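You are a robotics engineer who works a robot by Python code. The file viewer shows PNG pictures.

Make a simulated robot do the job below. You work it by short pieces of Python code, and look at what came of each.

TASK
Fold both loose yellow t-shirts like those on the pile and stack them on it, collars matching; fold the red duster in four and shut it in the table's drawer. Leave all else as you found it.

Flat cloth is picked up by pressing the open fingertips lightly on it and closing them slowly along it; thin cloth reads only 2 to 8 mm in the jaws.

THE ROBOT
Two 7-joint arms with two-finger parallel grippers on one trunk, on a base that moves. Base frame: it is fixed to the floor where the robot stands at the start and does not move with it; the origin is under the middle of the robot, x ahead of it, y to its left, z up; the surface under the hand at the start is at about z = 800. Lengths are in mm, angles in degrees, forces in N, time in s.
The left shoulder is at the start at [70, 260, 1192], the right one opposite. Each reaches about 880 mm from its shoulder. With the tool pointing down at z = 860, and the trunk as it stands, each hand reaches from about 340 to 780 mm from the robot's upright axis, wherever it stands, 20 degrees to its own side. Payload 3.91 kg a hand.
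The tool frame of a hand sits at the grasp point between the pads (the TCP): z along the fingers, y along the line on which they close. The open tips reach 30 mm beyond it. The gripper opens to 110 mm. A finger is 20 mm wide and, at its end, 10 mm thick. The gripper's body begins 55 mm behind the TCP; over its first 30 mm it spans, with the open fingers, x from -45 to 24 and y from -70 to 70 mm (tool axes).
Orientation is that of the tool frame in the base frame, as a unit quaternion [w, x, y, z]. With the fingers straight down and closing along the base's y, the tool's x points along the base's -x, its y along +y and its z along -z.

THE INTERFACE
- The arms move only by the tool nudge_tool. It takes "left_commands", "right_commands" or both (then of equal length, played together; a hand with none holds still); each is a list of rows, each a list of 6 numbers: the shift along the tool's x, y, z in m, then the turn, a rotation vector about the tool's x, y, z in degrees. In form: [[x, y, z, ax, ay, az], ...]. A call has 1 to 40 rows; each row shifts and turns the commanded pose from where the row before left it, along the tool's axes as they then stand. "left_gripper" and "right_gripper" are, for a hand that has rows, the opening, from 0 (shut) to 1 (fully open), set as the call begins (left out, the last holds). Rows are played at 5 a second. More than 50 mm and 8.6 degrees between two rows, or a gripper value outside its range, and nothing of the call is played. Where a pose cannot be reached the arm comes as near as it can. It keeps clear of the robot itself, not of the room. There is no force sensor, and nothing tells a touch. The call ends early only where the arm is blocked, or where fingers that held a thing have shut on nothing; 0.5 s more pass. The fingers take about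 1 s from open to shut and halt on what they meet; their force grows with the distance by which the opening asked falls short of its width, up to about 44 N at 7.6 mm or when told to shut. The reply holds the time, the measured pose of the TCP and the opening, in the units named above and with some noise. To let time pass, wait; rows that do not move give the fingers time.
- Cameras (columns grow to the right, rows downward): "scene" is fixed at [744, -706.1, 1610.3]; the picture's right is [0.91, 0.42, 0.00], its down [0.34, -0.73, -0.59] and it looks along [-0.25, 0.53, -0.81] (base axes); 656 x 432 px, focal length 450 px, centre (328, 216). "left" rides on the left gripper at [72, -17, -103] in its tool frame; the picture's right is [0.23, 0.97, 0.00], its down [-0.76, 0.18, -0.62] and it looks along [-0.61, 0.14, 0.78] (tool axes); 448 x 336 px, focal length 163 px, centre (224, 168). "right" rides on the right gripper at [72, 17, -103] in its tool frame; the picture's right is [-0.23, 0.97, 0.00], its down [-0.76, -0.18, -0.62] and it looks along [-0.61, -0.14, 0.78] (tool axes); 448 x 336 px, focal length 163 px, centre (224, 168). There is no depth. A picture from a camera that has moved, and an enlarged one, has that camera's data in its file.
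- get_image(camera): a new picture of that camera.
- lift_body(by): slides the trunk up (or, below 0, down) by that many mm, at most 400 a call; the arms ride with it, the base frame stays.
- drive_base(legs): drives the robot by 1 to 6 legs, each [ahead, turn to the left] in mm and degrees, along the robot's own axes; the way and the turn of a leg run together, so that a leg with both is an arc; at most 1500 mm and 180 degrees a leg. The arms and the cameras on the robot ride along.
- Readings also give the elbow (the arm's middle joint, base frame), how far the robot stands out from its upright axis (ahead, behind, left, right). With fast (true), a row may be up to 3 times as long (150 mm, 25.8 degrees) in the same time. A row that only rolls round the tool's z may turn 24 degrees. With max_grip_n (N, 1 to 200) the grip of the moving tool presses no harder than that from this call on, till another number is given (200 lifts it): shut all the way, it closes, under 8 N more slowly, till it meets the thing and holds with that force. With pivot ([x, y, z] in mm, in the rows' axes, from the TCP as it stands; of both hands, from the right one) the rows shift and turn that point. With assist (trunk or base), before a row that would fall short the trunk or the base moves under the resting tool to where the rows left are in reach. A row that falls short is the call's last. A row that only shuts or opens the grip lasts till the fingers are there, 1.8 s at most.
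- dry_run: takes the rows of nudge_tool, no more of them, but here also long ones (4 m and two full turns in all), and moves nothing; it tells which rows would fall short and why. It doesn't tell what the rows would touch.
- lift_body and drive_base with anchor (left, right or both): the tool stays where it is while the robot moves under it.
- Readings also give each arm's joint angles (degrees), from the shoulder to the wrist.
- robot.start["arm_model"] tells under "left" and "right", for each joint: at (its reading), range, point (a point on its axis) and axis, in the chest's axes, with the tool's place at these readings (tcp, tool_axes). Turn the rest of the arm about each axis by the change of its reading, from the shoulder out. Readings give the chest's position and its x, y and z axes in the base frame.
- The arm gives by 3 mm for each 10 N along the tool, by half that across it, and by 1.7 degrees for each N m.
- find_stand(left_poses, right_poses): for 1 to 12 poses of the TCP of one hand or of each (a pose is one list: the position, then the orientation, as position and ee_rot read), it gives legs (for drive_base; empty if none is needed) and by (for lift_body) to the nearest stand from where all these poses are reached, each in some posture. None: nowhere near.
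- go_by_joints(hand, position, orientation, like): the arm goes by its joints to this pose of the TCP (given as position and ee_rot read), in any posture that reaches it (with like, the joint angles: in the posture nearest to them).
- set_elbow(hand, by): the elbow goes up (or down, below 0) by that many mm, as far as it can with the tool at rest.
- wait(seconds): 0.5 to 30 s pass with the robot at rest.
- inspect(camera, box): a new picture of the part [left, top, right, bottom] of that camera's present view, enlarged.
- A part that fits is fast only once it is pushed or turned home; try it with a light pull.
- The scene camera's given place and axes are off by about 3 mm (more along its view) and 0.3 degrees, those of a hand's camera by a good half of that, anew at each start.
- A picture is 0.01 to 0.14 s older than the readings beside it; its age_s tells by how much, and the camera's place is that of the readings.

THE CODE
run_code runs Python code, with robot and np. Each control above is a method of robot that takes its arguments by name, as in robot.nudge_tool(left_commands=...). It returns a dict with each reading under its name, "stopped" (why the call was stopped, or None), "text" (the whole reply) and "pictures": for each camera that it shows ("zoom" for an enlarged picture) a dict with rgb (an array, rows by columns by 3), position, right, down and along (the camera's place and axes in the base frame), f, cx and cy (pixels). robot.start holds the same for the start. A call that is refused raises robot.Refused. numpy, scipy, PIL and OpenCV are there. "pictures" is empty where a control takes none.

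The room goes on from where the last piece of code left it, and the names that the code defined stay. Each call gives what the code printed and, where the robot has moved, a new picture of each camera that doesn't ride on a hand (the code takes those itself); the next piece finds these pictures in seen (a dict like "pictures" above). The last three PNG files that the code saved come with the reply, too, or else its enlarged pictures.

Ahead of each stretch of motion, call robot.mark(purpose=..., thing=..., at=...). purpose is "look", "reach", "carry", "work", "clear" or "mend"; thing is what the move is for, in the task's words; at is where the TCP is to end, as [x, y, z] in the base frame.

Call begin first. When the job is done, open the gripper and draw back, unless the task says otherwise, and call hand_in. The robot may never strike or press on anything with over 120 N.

Request:
begin()

```text
The code runs in /workdir/runs/start0.
time: 0.0
left_position: [316.7, 10.1, 1070.8]
left_ee_rot: [0.0, 0.0, 1.0, 0.0]
left_grip_width: 109.9
left_joint angles: [119.0, 0.8, -86.6, 128.3, -73.7, 24.6, -138.0]
left_elbow: [400.0, 235.0, 1378.0]
right_position: [439.0, -395.7, 1011.8]
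right_ee_rot: [0.0, 0.0, 1.0, 0.0]
right_grip_width: 109.9
right_joint angles: [129.5, 54.4, -129.6, 119.8, -74.1, 16.0, 149.9]
right_elbow: [268.0, -554.0, 1329.0]
trunk travel left (down, up): [-702.0, 238.0]
robot x, y, heading: [1.1, 0.7, 0.3]
stands out: [490.0, 280.0, 320.0, 640.0]
chest position: [0.2, -0.2, 1192.0]
chest axes: [[1.0, 0.0, -0.0002], [0.0, 1.0, 0.0002], [0.0002, -0.0002, 1.0]]
at 0 s; pictures: scene
```

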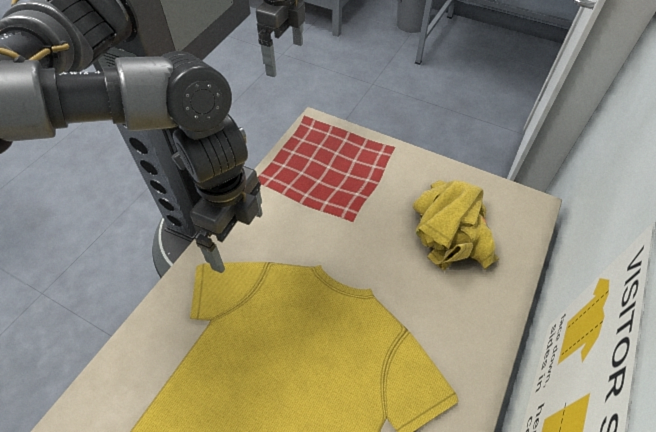

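```python
from PIL import Image
import json
print(robot.start.keys())
print(robot.start['text'])
print(json.dumps(robot.start['arm_model']))
for c in ['left','right','scene']:
    r=robot.get_image(camera=c)
    p=r['pictures'][c]
    print(c,{k:v for k,v in p.items() if k!='rgb'})
    im=Image.fromarray(p['rgb']); im=im.resize((im.width*2,im.height*2),Image.LANCZOS); im.save(c+'.png')
```

```text
dict_keys(['stopped', 'text', 'time', 'left_position', 'left_ee_rot', 'left_grip_width', 'left_joint angles', 'left_elbow', 'right_position', 'right_ee_rot', 'right_grip_width', 'right_joint angles', 'right_elbow', 'trunk travel left (down, up)', 'robot x, y, heading', 'stands out', 'chest position', 'chest axes', 'pictures', 'arm_model'])
time: 0.0
left_position: [316.7, 10.1, 1070.8]
left_ee_rot: [0.0, 0.0, 1.0, 0.0]
left_grip_width: 109.9
left_joint angles: [119.0, 0.8, -86.6, 128.3, -73.7, 24.6, -138.0]
left_elbow: [400.0, 235.0, 1378.0]
right_position: [439.0, -395.7, 1011.8]
right_ee_rot: [0.0, 0.0, 1.0, 0.0]
right_grip_width: 109.9
right_joint angles: [129.5, 54.4, -129.6, 119.8, -74.1, 16.0, 149.9]
right_elbow: [268.0, -554.0, 1329.0]
trunk travel left (down, up): [-702.0, 238.0]
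robot x, y, heading: [1.1, 0.7, 0.3]
stands out: [490.0, 280.0, 320.0, 640.0]
chest position: [0.2, -0.2, 1192.0]
chest axes: [[1.0, 0.0, -0.0002], [0.0, 1.0, 0.0002], [0.0002, -0.0002, 1.0]]
{"left": {"at": [119.02, 0.82, -86.58, 128.34, -73.73, 24.62, -137.99], "range": [[-66.0, 170.0], [-23.0, 147.0], [-147.0, 147.0], [2.0, 144.0], [-84.0, 84.0], [-115.0, 115.0], [-172.0, 172.0]], "point": [[69.8, 188.0, 0.0], [69.8, 260.4, 0.0], [169.1, 262.0, 55.1], [400.1, 234.9, 185.5], [292.2, 32.3, 139.4], [316.3, 10.7, 68.9], [316.3, 10.6, 13.9]], "axis": [[0.0, -1.0, 0.0002], [-0.4853, 0.0002, 0.8743], [-0.8742, -0.0145, -0.4853], [0.4852, -0.0598, -0.8723], [-0.6755, 0.6078, -0.4174], [0.6688, 0.7434, -0.0001], [-0.0006, 0.0006, 1.0]], "slides": [false, false, false, false, false, false, false], "tcp": [316.4, 10.6, -121.1], "tool_axes": [[-1.0, -0.0006, -0.0006], [-0.0006, 1.0, -0.0006], [0.0006, -0.0006, -1.0]]}, "right": {"at": [129.51, 54.37, -129.57, 119.82, -74.07, 15.97, 149.91], "range": [[-66.0, 170.0], [-23.0, 147.0], [-147.0, 147.0], [2.0, 144.0], [-84.0, 84.0], [-115.0, 115.0], [-172.0, 172.0]], "point": [[69.8, -187.5, 0.1], [69.8, -259.9, 0.1], [120.8, -352.2, 42.2], [267.4, -553.5, 137.6], [420.3, -384.3, 84.6], [438.7, -395.1, 10.1], [438.7, -395.1, -44.9]], "axis": [[0.0, -1.0, 0.0002], [0.6363, -0.0002, -0.7714], [0.4494, -0.8127, 0.3708], [-0.091, 0.3713, 0.924], [0.8318, -0.4819, 0.2756], [0.5016, 0.8651, -0.0011], [-0.0002, -0.0012, -1.0]], "slides": [false, false, false, false, false, false, false], "tcp": [438.7, -395.3, -179.9], "tool_axes": [[-1.0, 0.0002, 0.0002], [0.0002, 1.0, -0.0012], [-0.0002, -0.0012, -1.0]]}}
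left {'position': array([ 244.3,   -6.9, 1173.8]), 'right': array([-2.275e-01,  9.738e-01,  3.000e-04]), 'down': array([0.761 , 0.1776, 0.6239]), 'along': array([ 0.6076,  0.1422, -0.7815]), 'f': 163.0, 'cx': 224.0, 'cy': 168.0, 'age_s': 0.016}
right {'position': array([ 366.2, -380.3, 1116.1]), 'right': array([2.278e-01, 9.737e-01, 1.000e-04]), 'down': array([ 0.7614, -0.1781,  0.6232]), 'along': array([ 0.6069, -0.1419, -0.782 ]), 'f': 163.0, 'cx': 224.0, 'cy': 168.0, 'age_s': 0.041}
scene {'position': array([ 744. , -706.1, 1610.3]), 'right': array([0.9079, 0.4192, 0.    ]), 'down': array([ 0.339 , -0.7341, -0.5884]), 'along': array([-0.2467,  0.5342, -0.8086]), 'f': 450.2, 'cx': 328.0, 'cy': 216.0, 'age_s': 0.031}
at 0 s; pictures: left.png, right.png, scene.png
```

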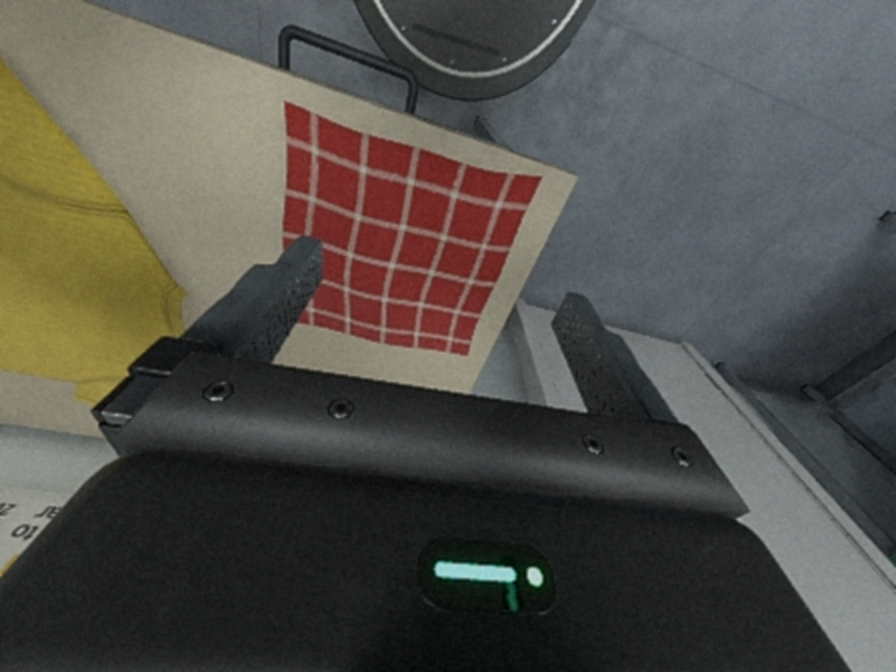

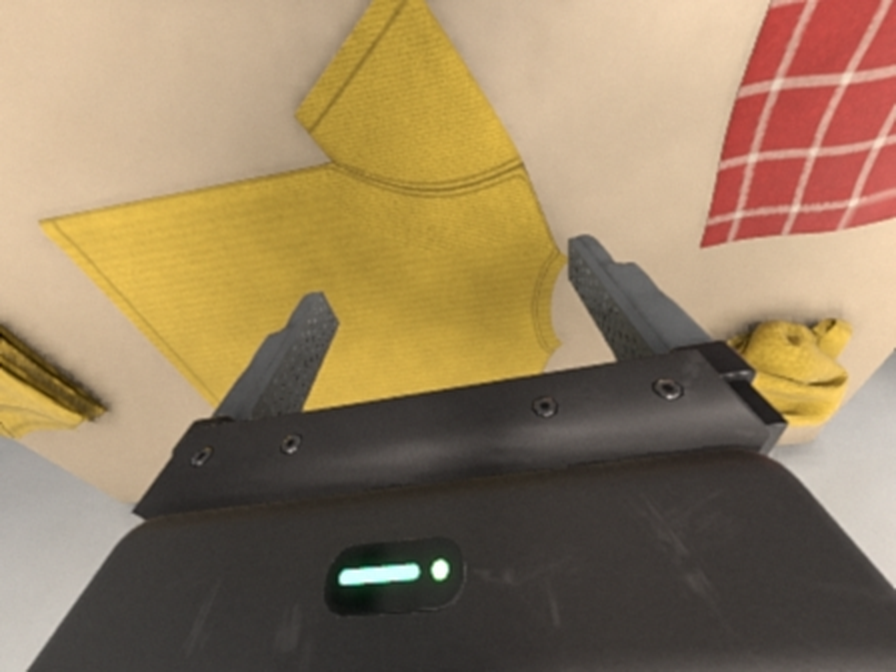

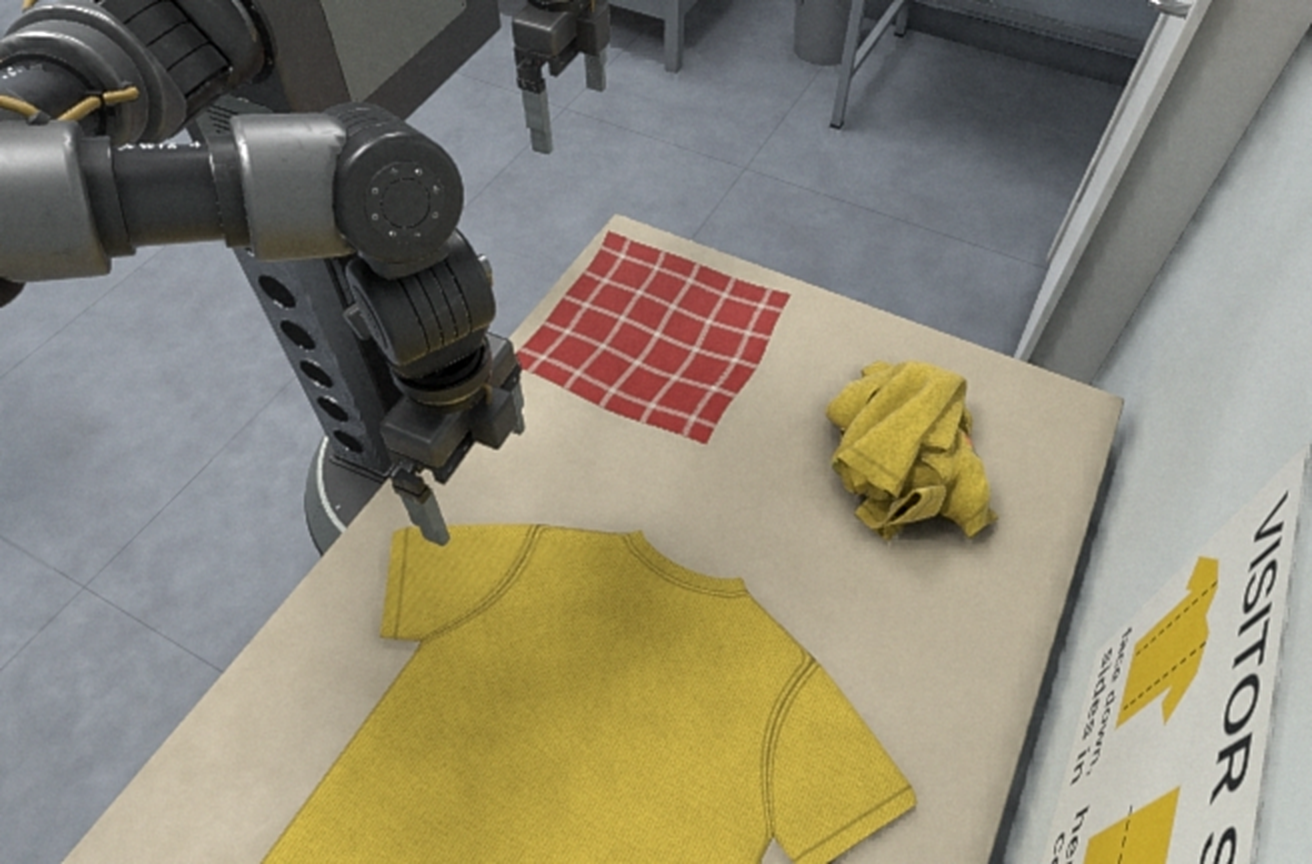

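```python
import cv2
from scipy.spatial.transform import Rotation as Rot
def ray(p,u,v):
    d=np.array(p['along'])+(u-p['cx'])/p['f']*np.array(p['right'])+(v-p['cy'])/p['f']*np.array(p['down'])
    return d/np.linalg.norm(d)
def onz(p,u,v,z=800):
    d=ray(p,u,v); o=np.array(p['position']); return o+d*(z-o[2])/d[2]
def proj(p,P):
    d=np.array(P,float)-np.array(p['position']); a=d@np.array(p['along'])
    return np.stack([p['cx']+p['f']*(d@np.array(p['right']))/a, p['cy']+p['f']*(d@np.array(p['down']))/a],-1)
def pic(c):
    return robot.get_image(camera=c)['pictures'][c]
def ortho(p,x0=200,x1=1150,y0=-1500,y1=300,z=800,s=0.8,grid=100,name=None):
    # picture: up = +x, left = +y
    H=int((x1-x0)*s); W=int((y1-y0)*s)
    X=x1-(np.arange(H)+.5)/s; Y=y1-(np.arange(W)+.5)/s
    XX,YY=np.meshgrid(X,Y,indexing='ij')
    P=np.stack([XX,YY,np.full_like(XX,z)],-1)
    uv=proj(p,P); a=(P-np.array(p['position']))@np.array(p['along'])
    uv[a<=1]=-100
    im=cv2.remap(p['rgb'],(uv[...,0]-.5).astype('f4'),(uv[...,1]-.5).astype('f4'),cv2.INTER_CUBIC)
    if grid:
        ov=im.copy()
        for x in range(int(np.ceil(x0/grid))*grid,int(x1)+1,grid):
            r=int((x1-x)*s); cv2.line(ov,(0,r),(W,r),(0,80,255),1)
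        for y in range(int(np.ceil(y0/grid))*grid,int(y1)+1,grid):
            c=int((y1-y)*s); cv2.line(ov,(c,0),(c,H),(0,80,255),1)
        im=cv2.addWeighted(im,.72,ov,.28,0)
        for x in range(int(np.ceil(x0/grid))*grid,int(x1)+1,grid):
            r=int((x1-x)*s); cv2.putText(im,str(x),(2,r-2),0,.4,(0,60,255),1,cv2.LINE_AA)
        for y in range(int(np.ceil(y0/grid))*grid,int(y1)+1,grid):
            c=int((y1-y)*s); cv2.putText(im,str(y),(c+2,12),0,.4,(0,60,255),1,cv2.LINE_AA)
    if name: Image.fromarray(im).save(name)
    return im
def save(p,name,k=2):
    im=Image.fromarray(p['rgb']); im.resize((int(im.width*k),int(im.height*k)),Image.LANCZOS).save(name)
S0=pic('scene');L0=pic('left');R0=pic('right')
ortho(S0,name='a.png');ortho(R0,name='b.png');ortho(L0,name='c.png')
```

```text
at 0 s; pictures: a.png, b.png, c.png
```

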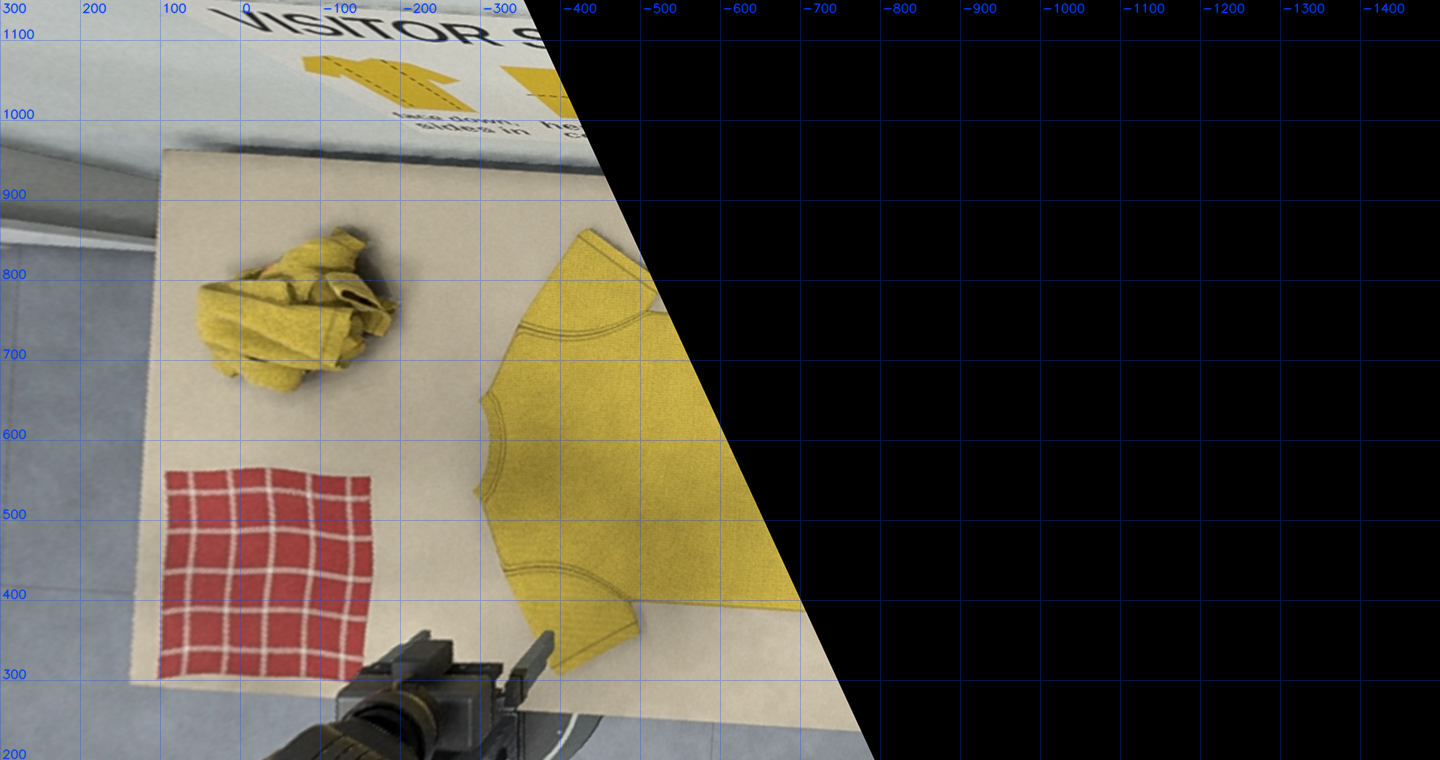

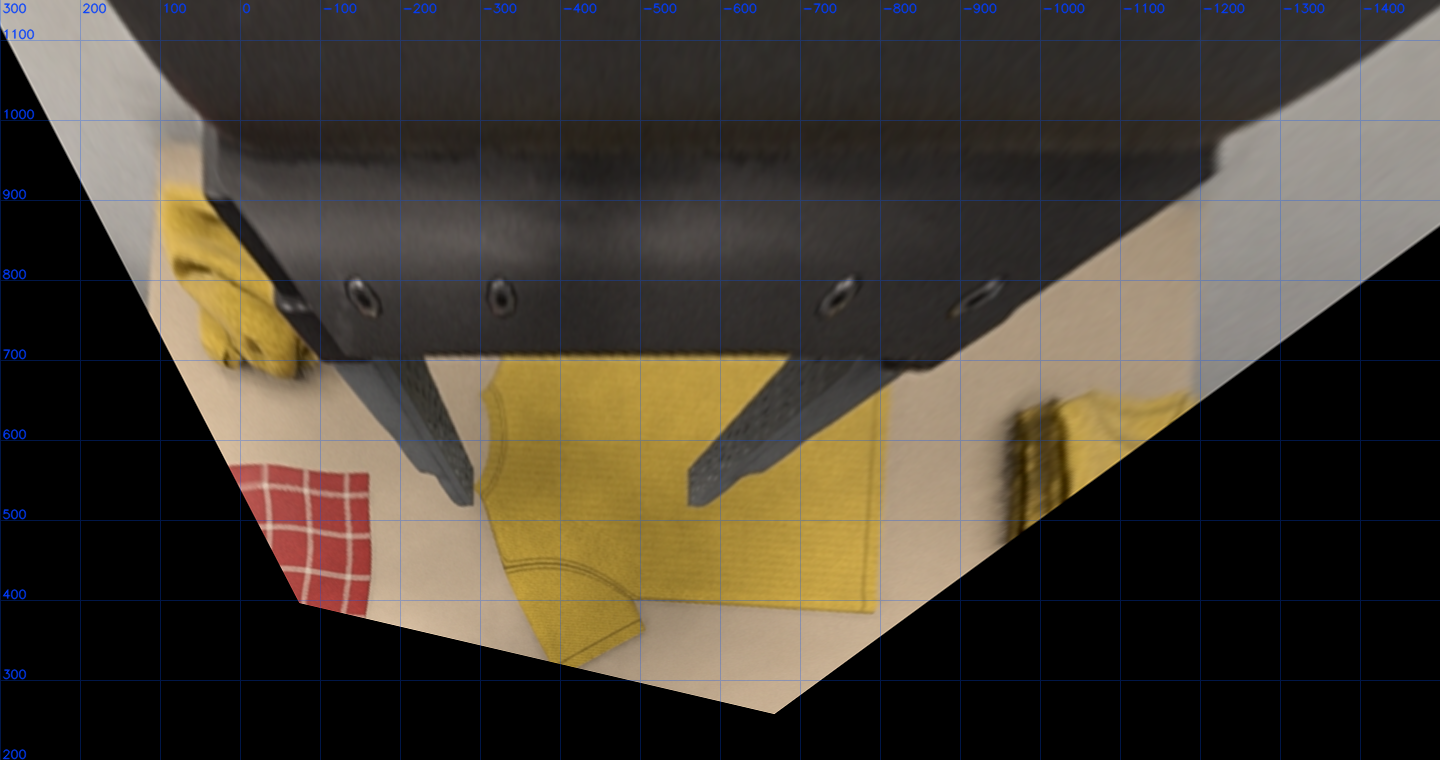

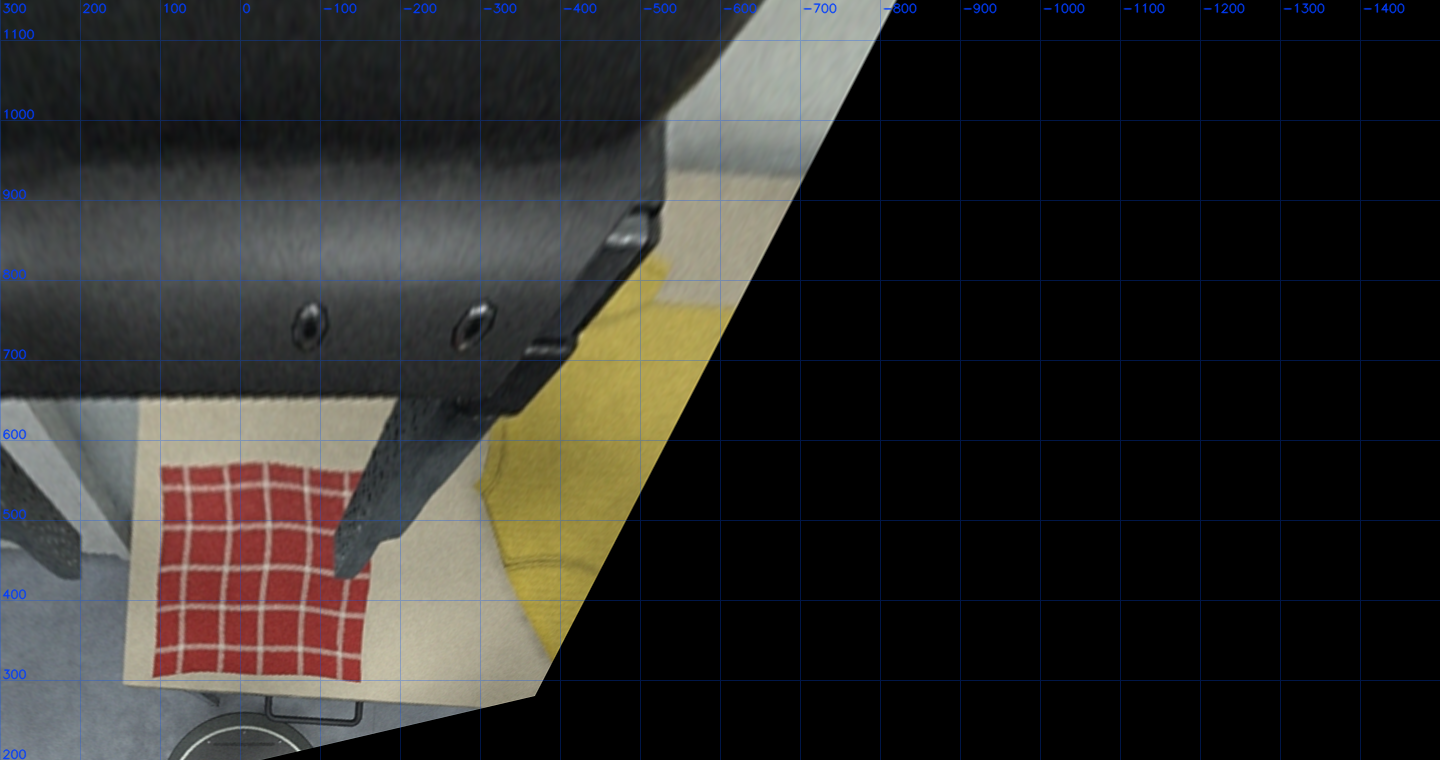

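```python
z=robot.inspect(camera='scene',box=[500,210,656,432])['pictures']['zoom']; print(z['rgb'].shape,z['f'])
Image.fromarray(z['rgb']).rotate(90,expand=True).save('a.png')
z=robot.inspect(camera='right',box=[0,140,100,250])['pictures']['zoom']; save(z,'b.png',1)
z=robot.inspect(camera='scene',box=[400,170,515,285])['pictures']['zoom']; save(z,'c.png',1)
```

```text
(432, 656, 3) 876.0
at 0 s; pictures: a.png, b.png, c.png
```

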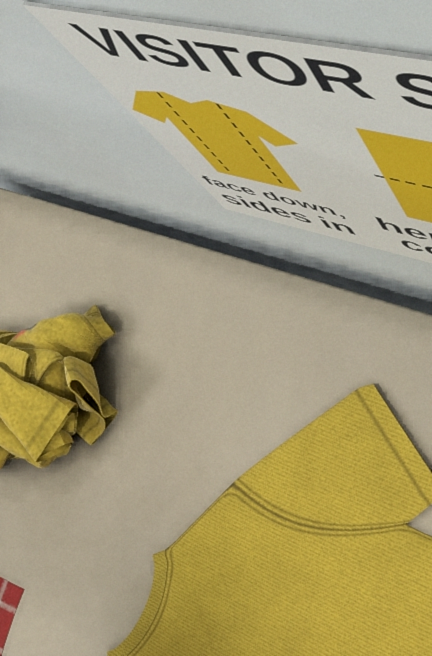

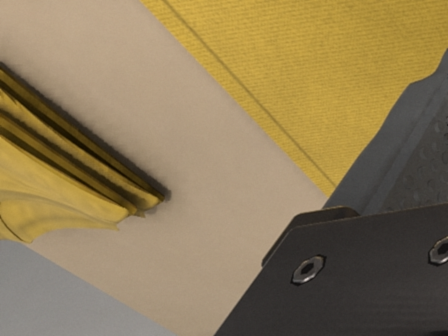

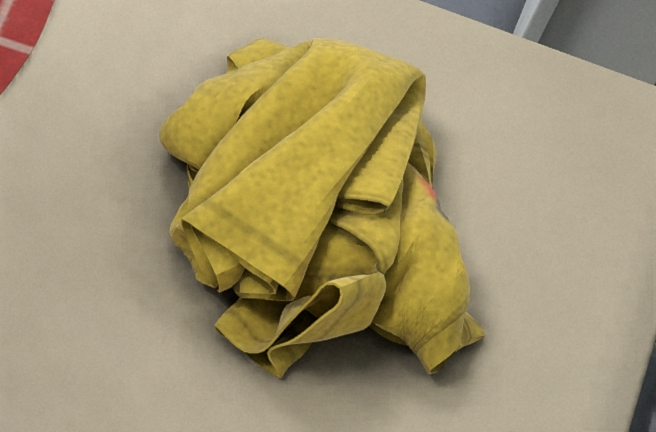

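```python
import time
def gray(im): 
    g=cv2.cvtColor(im,cv2.COLOR_RGB2GRAY).astype('f4'); return g
for z in [790,795,800,805,810]:
    kw=dict(x0=380,x1=590,y0=-100,y1=110,z=z,s=2,grid=0)
    a=gray(ortho(S0,**kw)); b=gray(ortho(L0,**kw))
    w=cv2.createHanningWindow(a.shape[::-1],cv2.CV_32F)
    s1=cv2.phaseCorrelate(a,b,w)
    kw=dict(x0=420,x1=590,y0=-190,y1=-60,z=z,s=2,grid=0)
    a=gray(ortho(S0,**kw)); b=gray(ortho(R0,**kw))
    w=cv2.createHanningWindow(a.shape[::-1],cv2.CV_32F)
    s2=cv2.phaseCorrelate(a,b,w)
    print(z,np.round(-np.array(s1[0])[::-1]/2,1),np.round(-np.array(s2[0])[::-1]/2,1))
AM=robot.start['arm_model']
def fk(h,q,full=False):
    m=AM[h]; R=np.eye(3); t=np.zeros(3); pts=[]; axs=[]
    for i in range(7):
        p=np.array(m['point'][i]); a=np.array(m['axis'][i]); a=a/np.linalg.norm(a)
        pts.append(R@p+t); axs.append(R@a)
        Ri=Rot.from_rotvec(a*np.radians(q[i]-m['at'][i])).as_matrix()
        t=t+R@(p-Ri@p); R=R@Ri
    P=R@np.array(m['tcp'])+t; T=R@np.array(m['tool_axes']).T
    return (P,T,np.array(pts),np.array(axs)) if full else (P,T)
for h in ['left','right']:
    P,T,pts,axs=fk(h,AM[h]['at'],True); print(h,np.linalg.norm(np.diff(pts,axis=0),axis=1).round(0), np.linalg.norm(pts[3]-pts[1]),np.linalg.norm(pts[5]-pts[3]))
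    print(fk(h,[0,0,0,2,0,0,0],True)[2].round(0), fk(h,[0,0,0,2,0,0,0],True)[3].round(2))
z=robot.inspect(camera='scene',box=[60,0,300,280])['pictures']['zoom']; save(z,'a.png',1.6)
z=robot.inspect(camera='left',box=[120,0,310,110])['pictures']['zoom']; save(z,'b.png',2)
```

```text
790 [14. -4.] [9.5 2.6]
795 [10.5 -0. ] [6.6 3.3]
800 [3.7 4.1] [3.  2.2]
805 [-0.4  9. ] [-0.8  2. ]
810 [-5.4 13.4] [-4.   1.6]
left [ 72. 114. 267. 234.  78.  55.] 379.68222239130455 266.2398167066677
[[  70.  188.    0.]
 [  70.  260.   -0.]
 [  70.  260. -114.]
 [ 101.  260. -378.]
 [  78.  260. -611.]
 [  81.  260. -689.]
 [  83.  260. -744.]] [[ 0.   -1.    0.  ]
 [ 1.    0.    0.  ]
 [-0.    0.    1.  ]
 [-0.   -1.    0.  ]
 [ 1.   -0.    0.04]
 [ 0.   -1.    0.  ]
 [-0.04  0.    1.  ]]
right [ 72. 114. 267. 234.  77.  55.] 379.6748213932549 265.87685119242707
[[  70. -188.    0.]
 [  70. -260.    0.]
 [  70. -260. -113.]
 [ 101. -260. -378.]
 [  78. -260. -611.]
 [  81. -260. -689.]
 [  83. -260. -744.]] [[ 0.   -1.    0.  ]
 [-1.   -0.   -0.  ]
 [ 0.   -0.   -1.  ]
 [ 0.   -1.    0.  ]
 [-1.   -0.   -0.03]
 [ 0.   -1.    0.  ]
 [ 0.03 -0.   -1.  ]]
at 0 s; pictures: a.png, b.png
```

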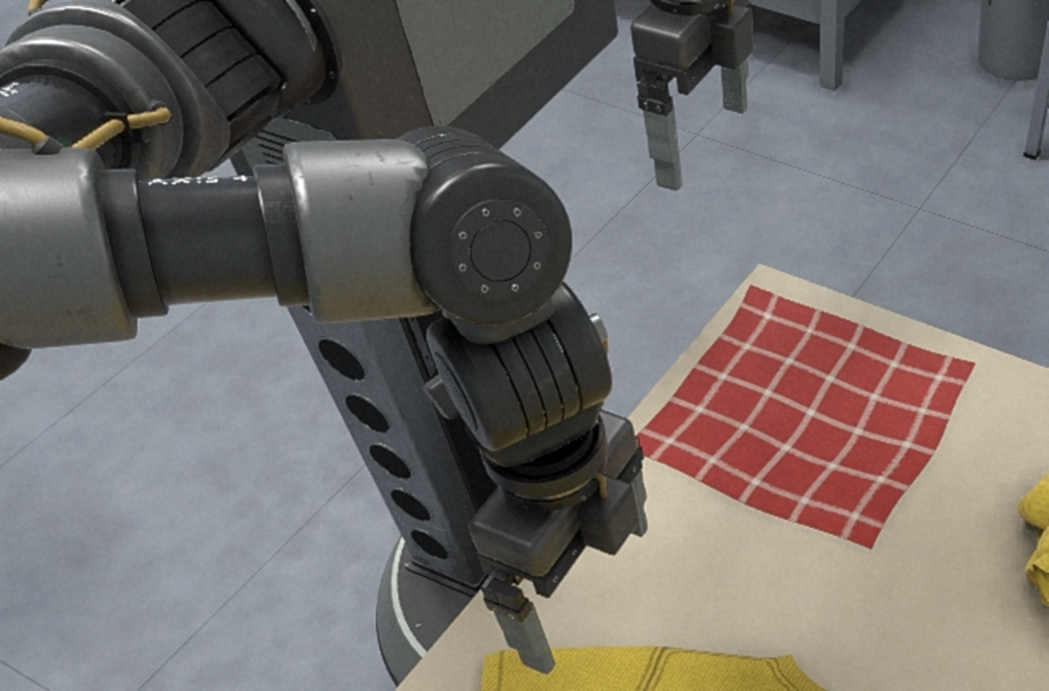

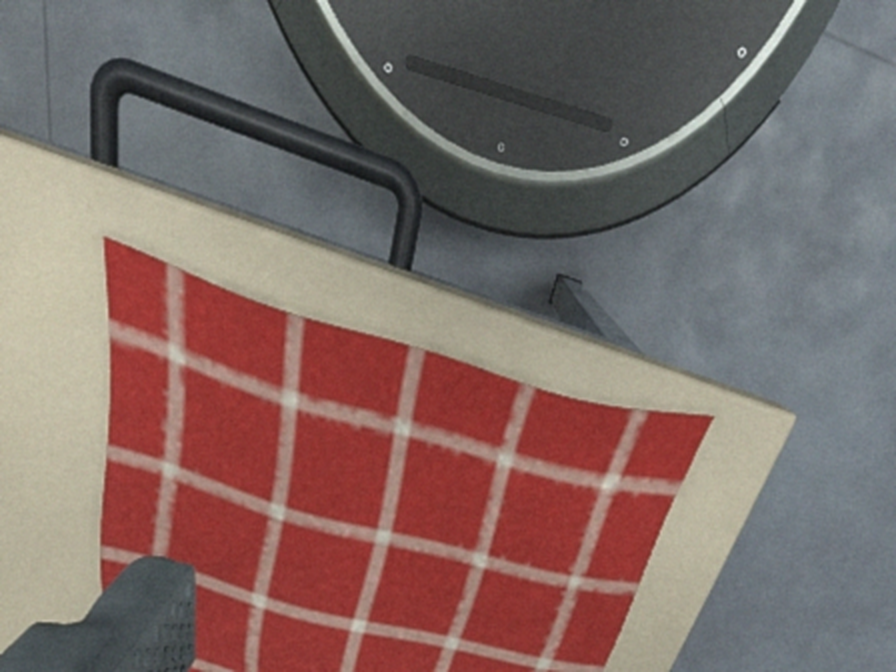

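```python
ST={}
def upd(r):
    for k in ['left_position','right_position','left_ee_rot','right_ee_rot','left_joint angles','right_joint angles','left_grip_width','right_grip_width','robot x, y, heading','chest position','chest axes','time','left_elbow','right_elbow']:
        if k in r: ST[k]=r[k]
    return r
def show(r):
    upd(r)
    print('t',r.get('time'),'stopped:',r.get('stopped'))
    for h in ['left','right']:
        print(' ',h,ST[h+'_position'],ST[h+'_ee_rot'],'w',ST[h+'_grip_width'],'q',ST[h+'_joint angles'],'el',ST[h+'_elbow'])
    print('  base',ST['robot x, y, heading'],'chest',ST['chest position'])
upd(robot.start)
robot.mark(purpose='reach',thing='flat yellow t-shirt',at=[352,-605,1071])
t0=time.time()
r=robot.drive_base(legs=[[0,-87]]); show(r); print(r['text'][:300]); print(time.time()-t0)
L=pic('left');R=pic('right');save(L,'a.png');save(R,'b.png')
```

```text
t 4.3 stopped: None
  left [33.0, -315.6, 1070.5] [0.0, 0.681, 0.732, 0.0] w 109.9 q [119.0, 0.8, -86.6, 128.3, -73.8, 24.6, -138.1] el [263.0, -383.0, 1377.0]
  right [-363.0, -466.7, 1011.7] [-0.001, 0.681, 0.732, 0.001] w 109.9 q [129.4, 54.4, -129.5, 119.7, -74.1, 16.0, 149.8] el [-533.0, -307.0, 1329.0]
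  base [2.5, -2.0, -85.9] chest [0.1, -0.3, 1192.0]
time: 4.3
left_position: [33.0, -315.6, 1070.5]
left_ee_rot: [0.0, 0.681, 0.732, 0.0]
left_grip_width: 109.9
left_joint angles: [119.0, 0.8, -86.6, 128.3, -73.8, 24.6, -138.1]
left_elbow: [263.0, -383.0, 1377.0]
right_position: [-363.0, -466.7, 1011.7]
right_ee_rot: [-0.001, 0.681, 0.732, 0.001]
rig
2.913282632827759
at 4 s; pictures: scene, a.png, b.png
```

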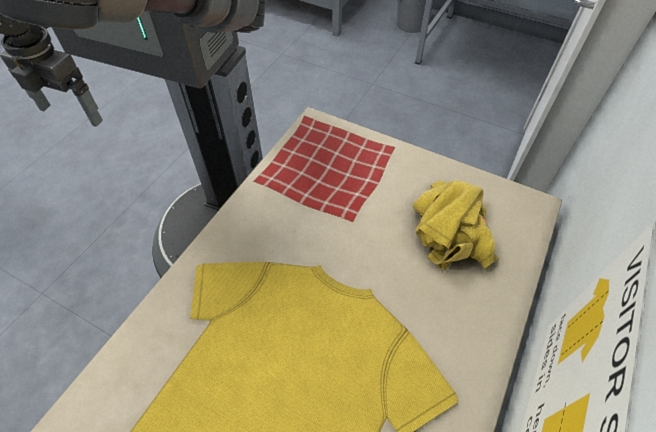

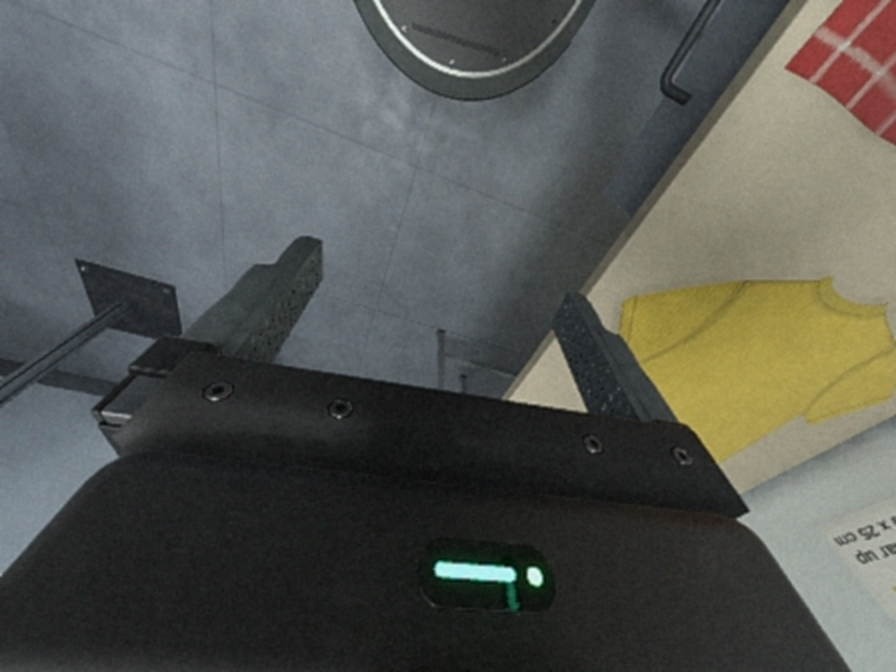

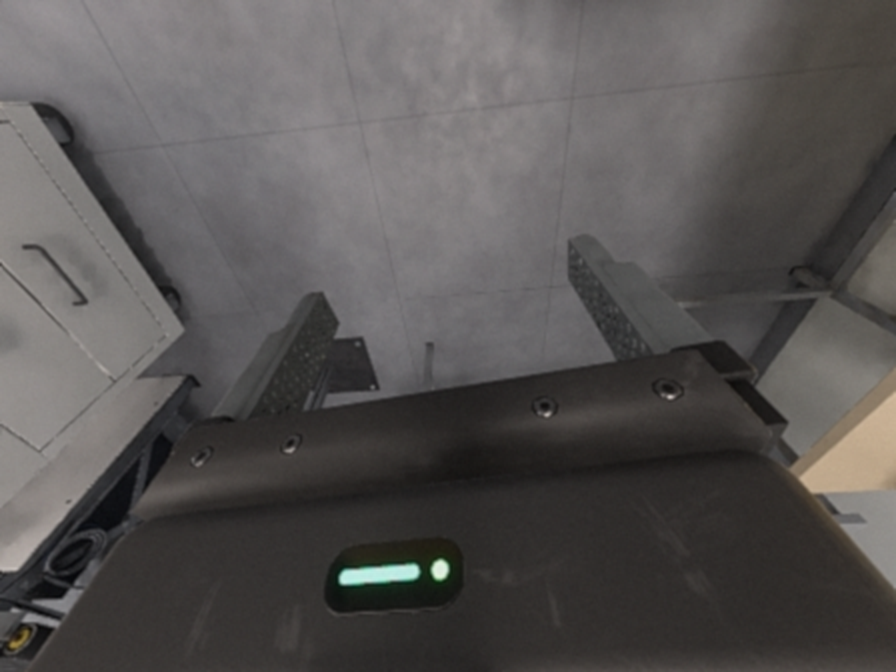

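```python
S1=pic('scene')
print('plate L',[onz(L,u/2,v/2,0).round() for u,v in [(76,260),(176,287),(182,335),(125,308)]])
print('plate R',[onz(R,u/2,v/2,0).round() for u,v in [(362,338),(380,388),(330,340)]])
print('cabinet',[onz(R,u/2,v/2,0).round() for u,v in [(70,140),(178,305),(195,380)]])
print('other',onz(L,441/2,330/2,0).round(),onz(R,430/2,343/2,0).round(),onz(R,680/2,303/2,0).round(),onz(R,800/2,275/2,0).round())
z=robot.inspect(camera='left',box=[368,236,448,316])['pictures']['zoom']; Image.fromarray(z['rgb']).rotate(180).resize((896,672),Image.LANCZOS).save('a.png')
z=robot.inspect(camera='left',box=[270,0,430,120])['pictures']['zoom']; save(z,'b.png',2); Zh=z
z=robot.inspect(camera='right',box=[300,100,448,270])['pictures']['zoom']; save(z,'c.png',2)
```

```text
plate L [array([-1202., -1204.,     0.]), array([ -855., -1222.,     0.]), array([ -879., -1492.,     0.]), array([-1085., -1401.,     0.])]
plate R [array([ -867., -1222.,     0.]), array([ -881., -1545.,     0.]), array([-1010., -1211.,     0.])]
cabinet [array([-1481.,  -362.,     0.]), array([-1551.,  -939.,     0.]), array([-1760., -1347.,     0.])]
other [  248. -1113.     0.] [ -577. -1297.     0.] [  461. -1249.     0.] [  877. -1188.     0.]
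at 4 s; pictures: a.png, b.png, c.png
```

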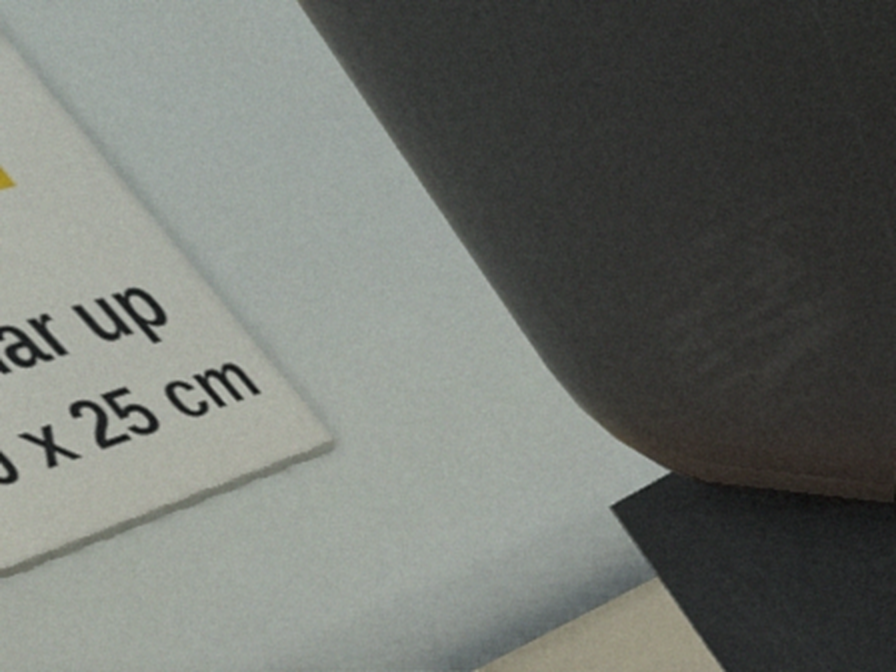

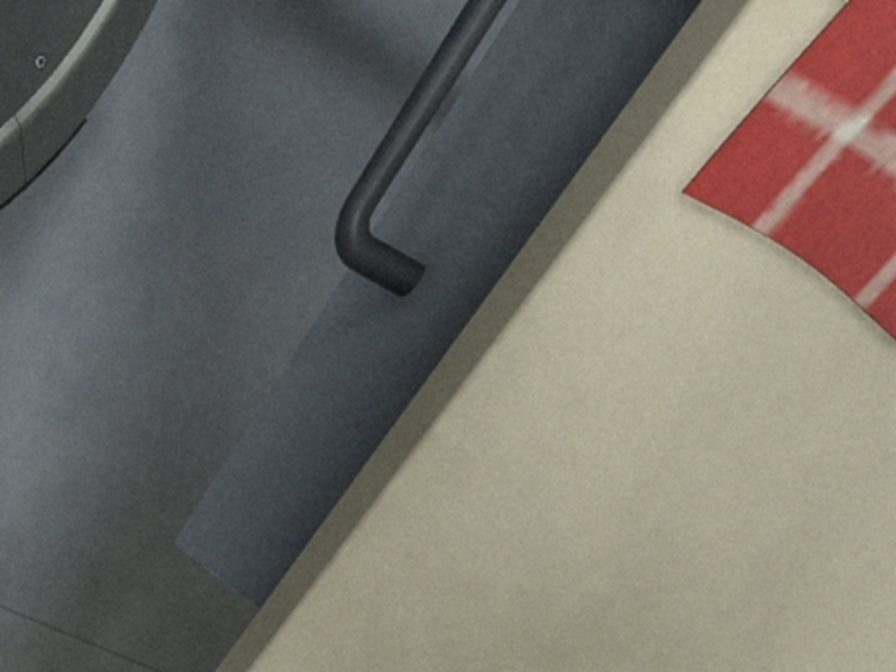

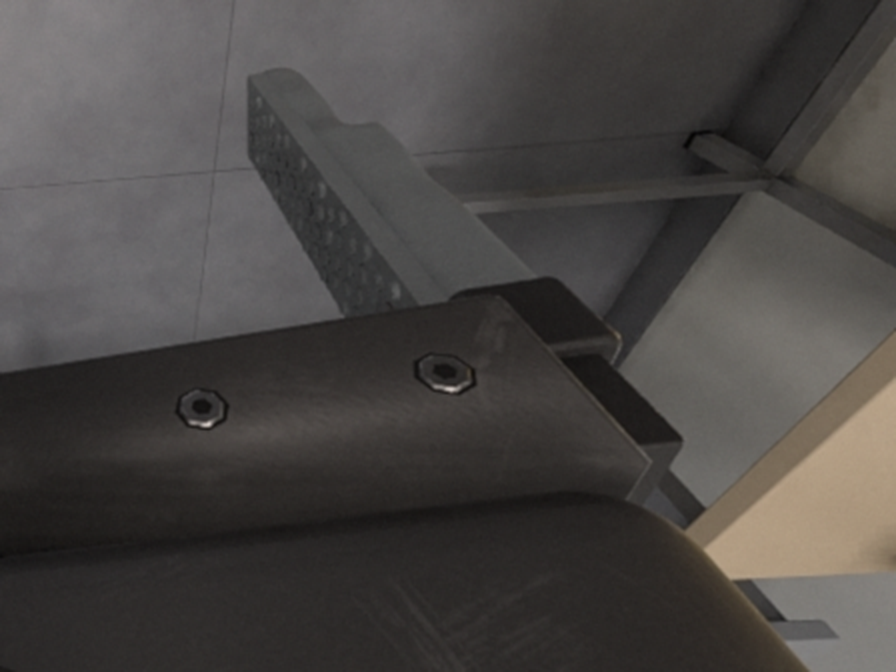

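```python
robot.mark(purpose='reach',thing='flat yellow t-shirt',at=[362,-605,1071])
r=robot.drive_base(legs=[[600,0],[0,83]]); show(r)
L2=pic('left');R2=pic('right');save(L2,'a.png');save(R2,'b.png')
ortho(R2,x0=200,x1=800,y0=-1300,y1=-600,z=845,s=1.5,grid=50,name='c.png')
```

```text
t 11.1 stopped: None
  left [361.8, -588.3, 1070.1] [0.0, 0.012, 1.0, 0.0] w 109.9 q [118.9, 0.9, -86.6, 128.4, -73.8, 24.5, -138.0] el [451.0, -366.0, 1377.0]
  right [474.4, -997.3, 1011.6] [-0.001, 0.012, 1.0, -0.001] w 109.9 q [129.3, 54.3, -129.4, 119.6, -74.2, 16.0, 149.8] el [299.0, -1151.0, 1329.0]
  base [43.7, -592.9, -1.3] chest [44.8, -590.9, 1192.0]
at 11 s; pictures: scene, a.png, b.png, c.png
```

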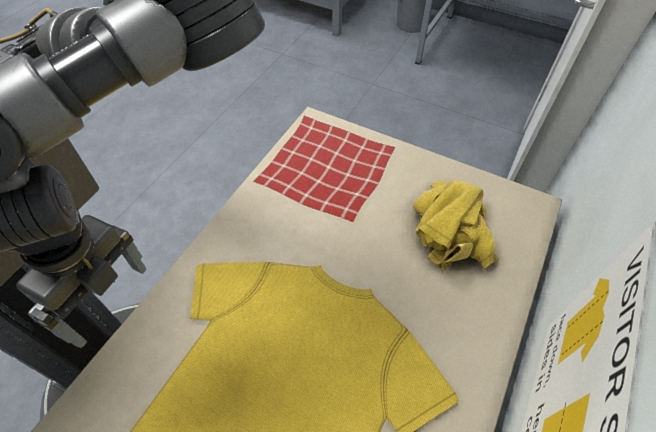

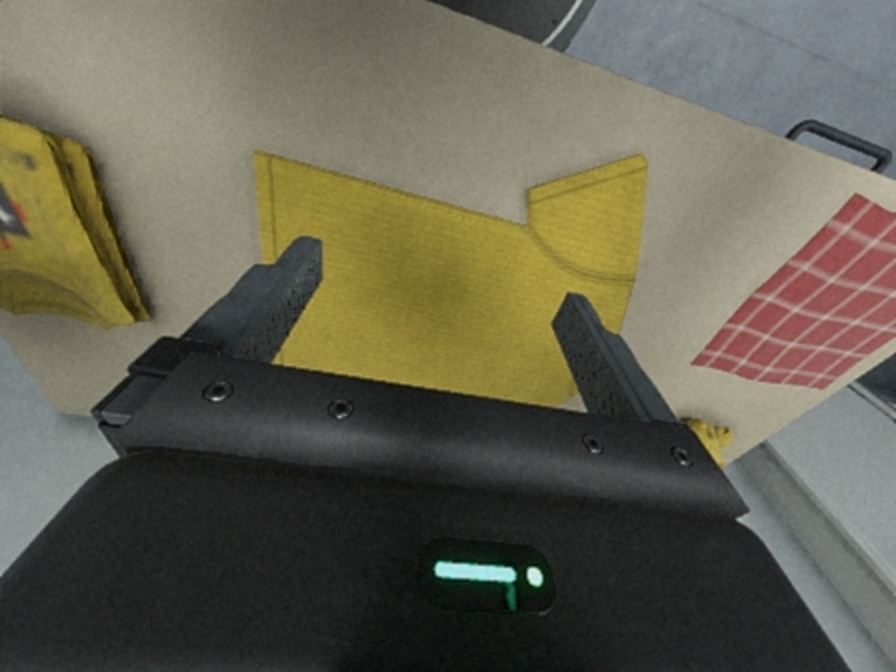

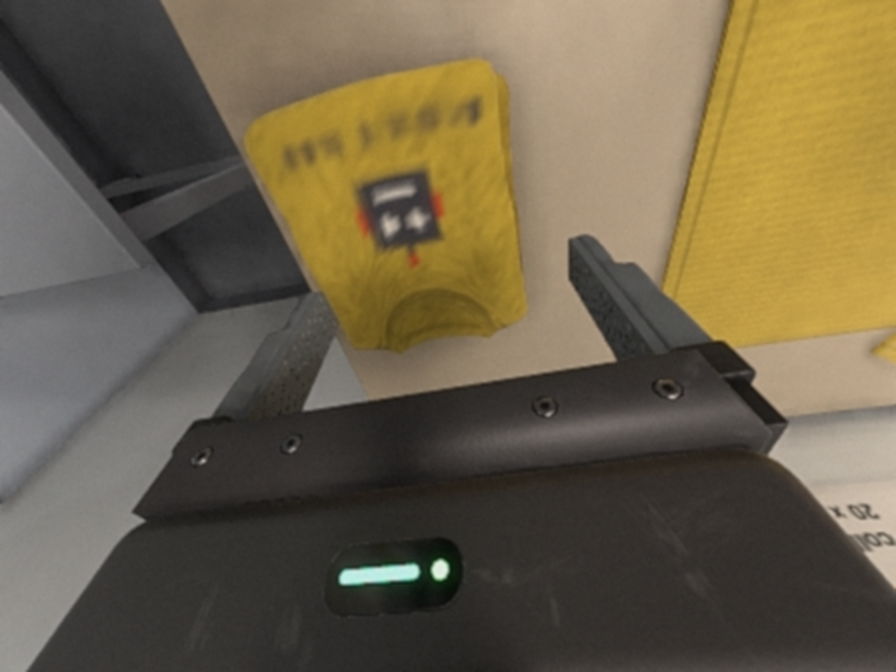

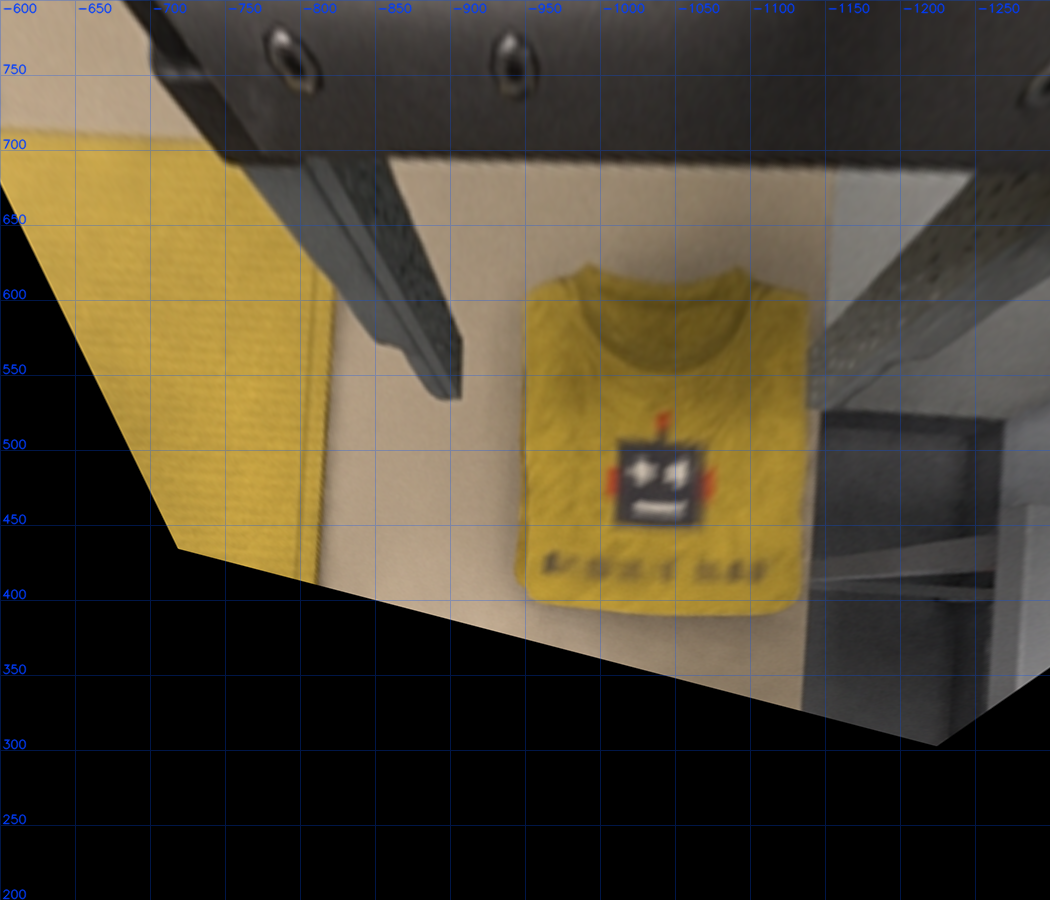

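```python
def zoom(c,box): return robot.inspect(camera=c,box=list(map(int,box)))['pictures']['zoom']
ZL=zoom('left',[0,40,130,180]); ZR=zoom('right',[100,15,290,190])
save(ZL,'a.png',2);save(ZR,'b.png',2)
def mosaic(pics,name,masks=None,**kw):
    ims=[ortho(p,**kw) for p in pics]
    Image.fromarray(np.concatenate(ims,1)).save(name)
mosaic([S1,L2,R2],'c.png',x0=250,x1=900,y0=-850,y1=-250,z=803,s=1.0,grid=50)
```

```text
at 11 s; pictures: a.png, b.png, c.png
```

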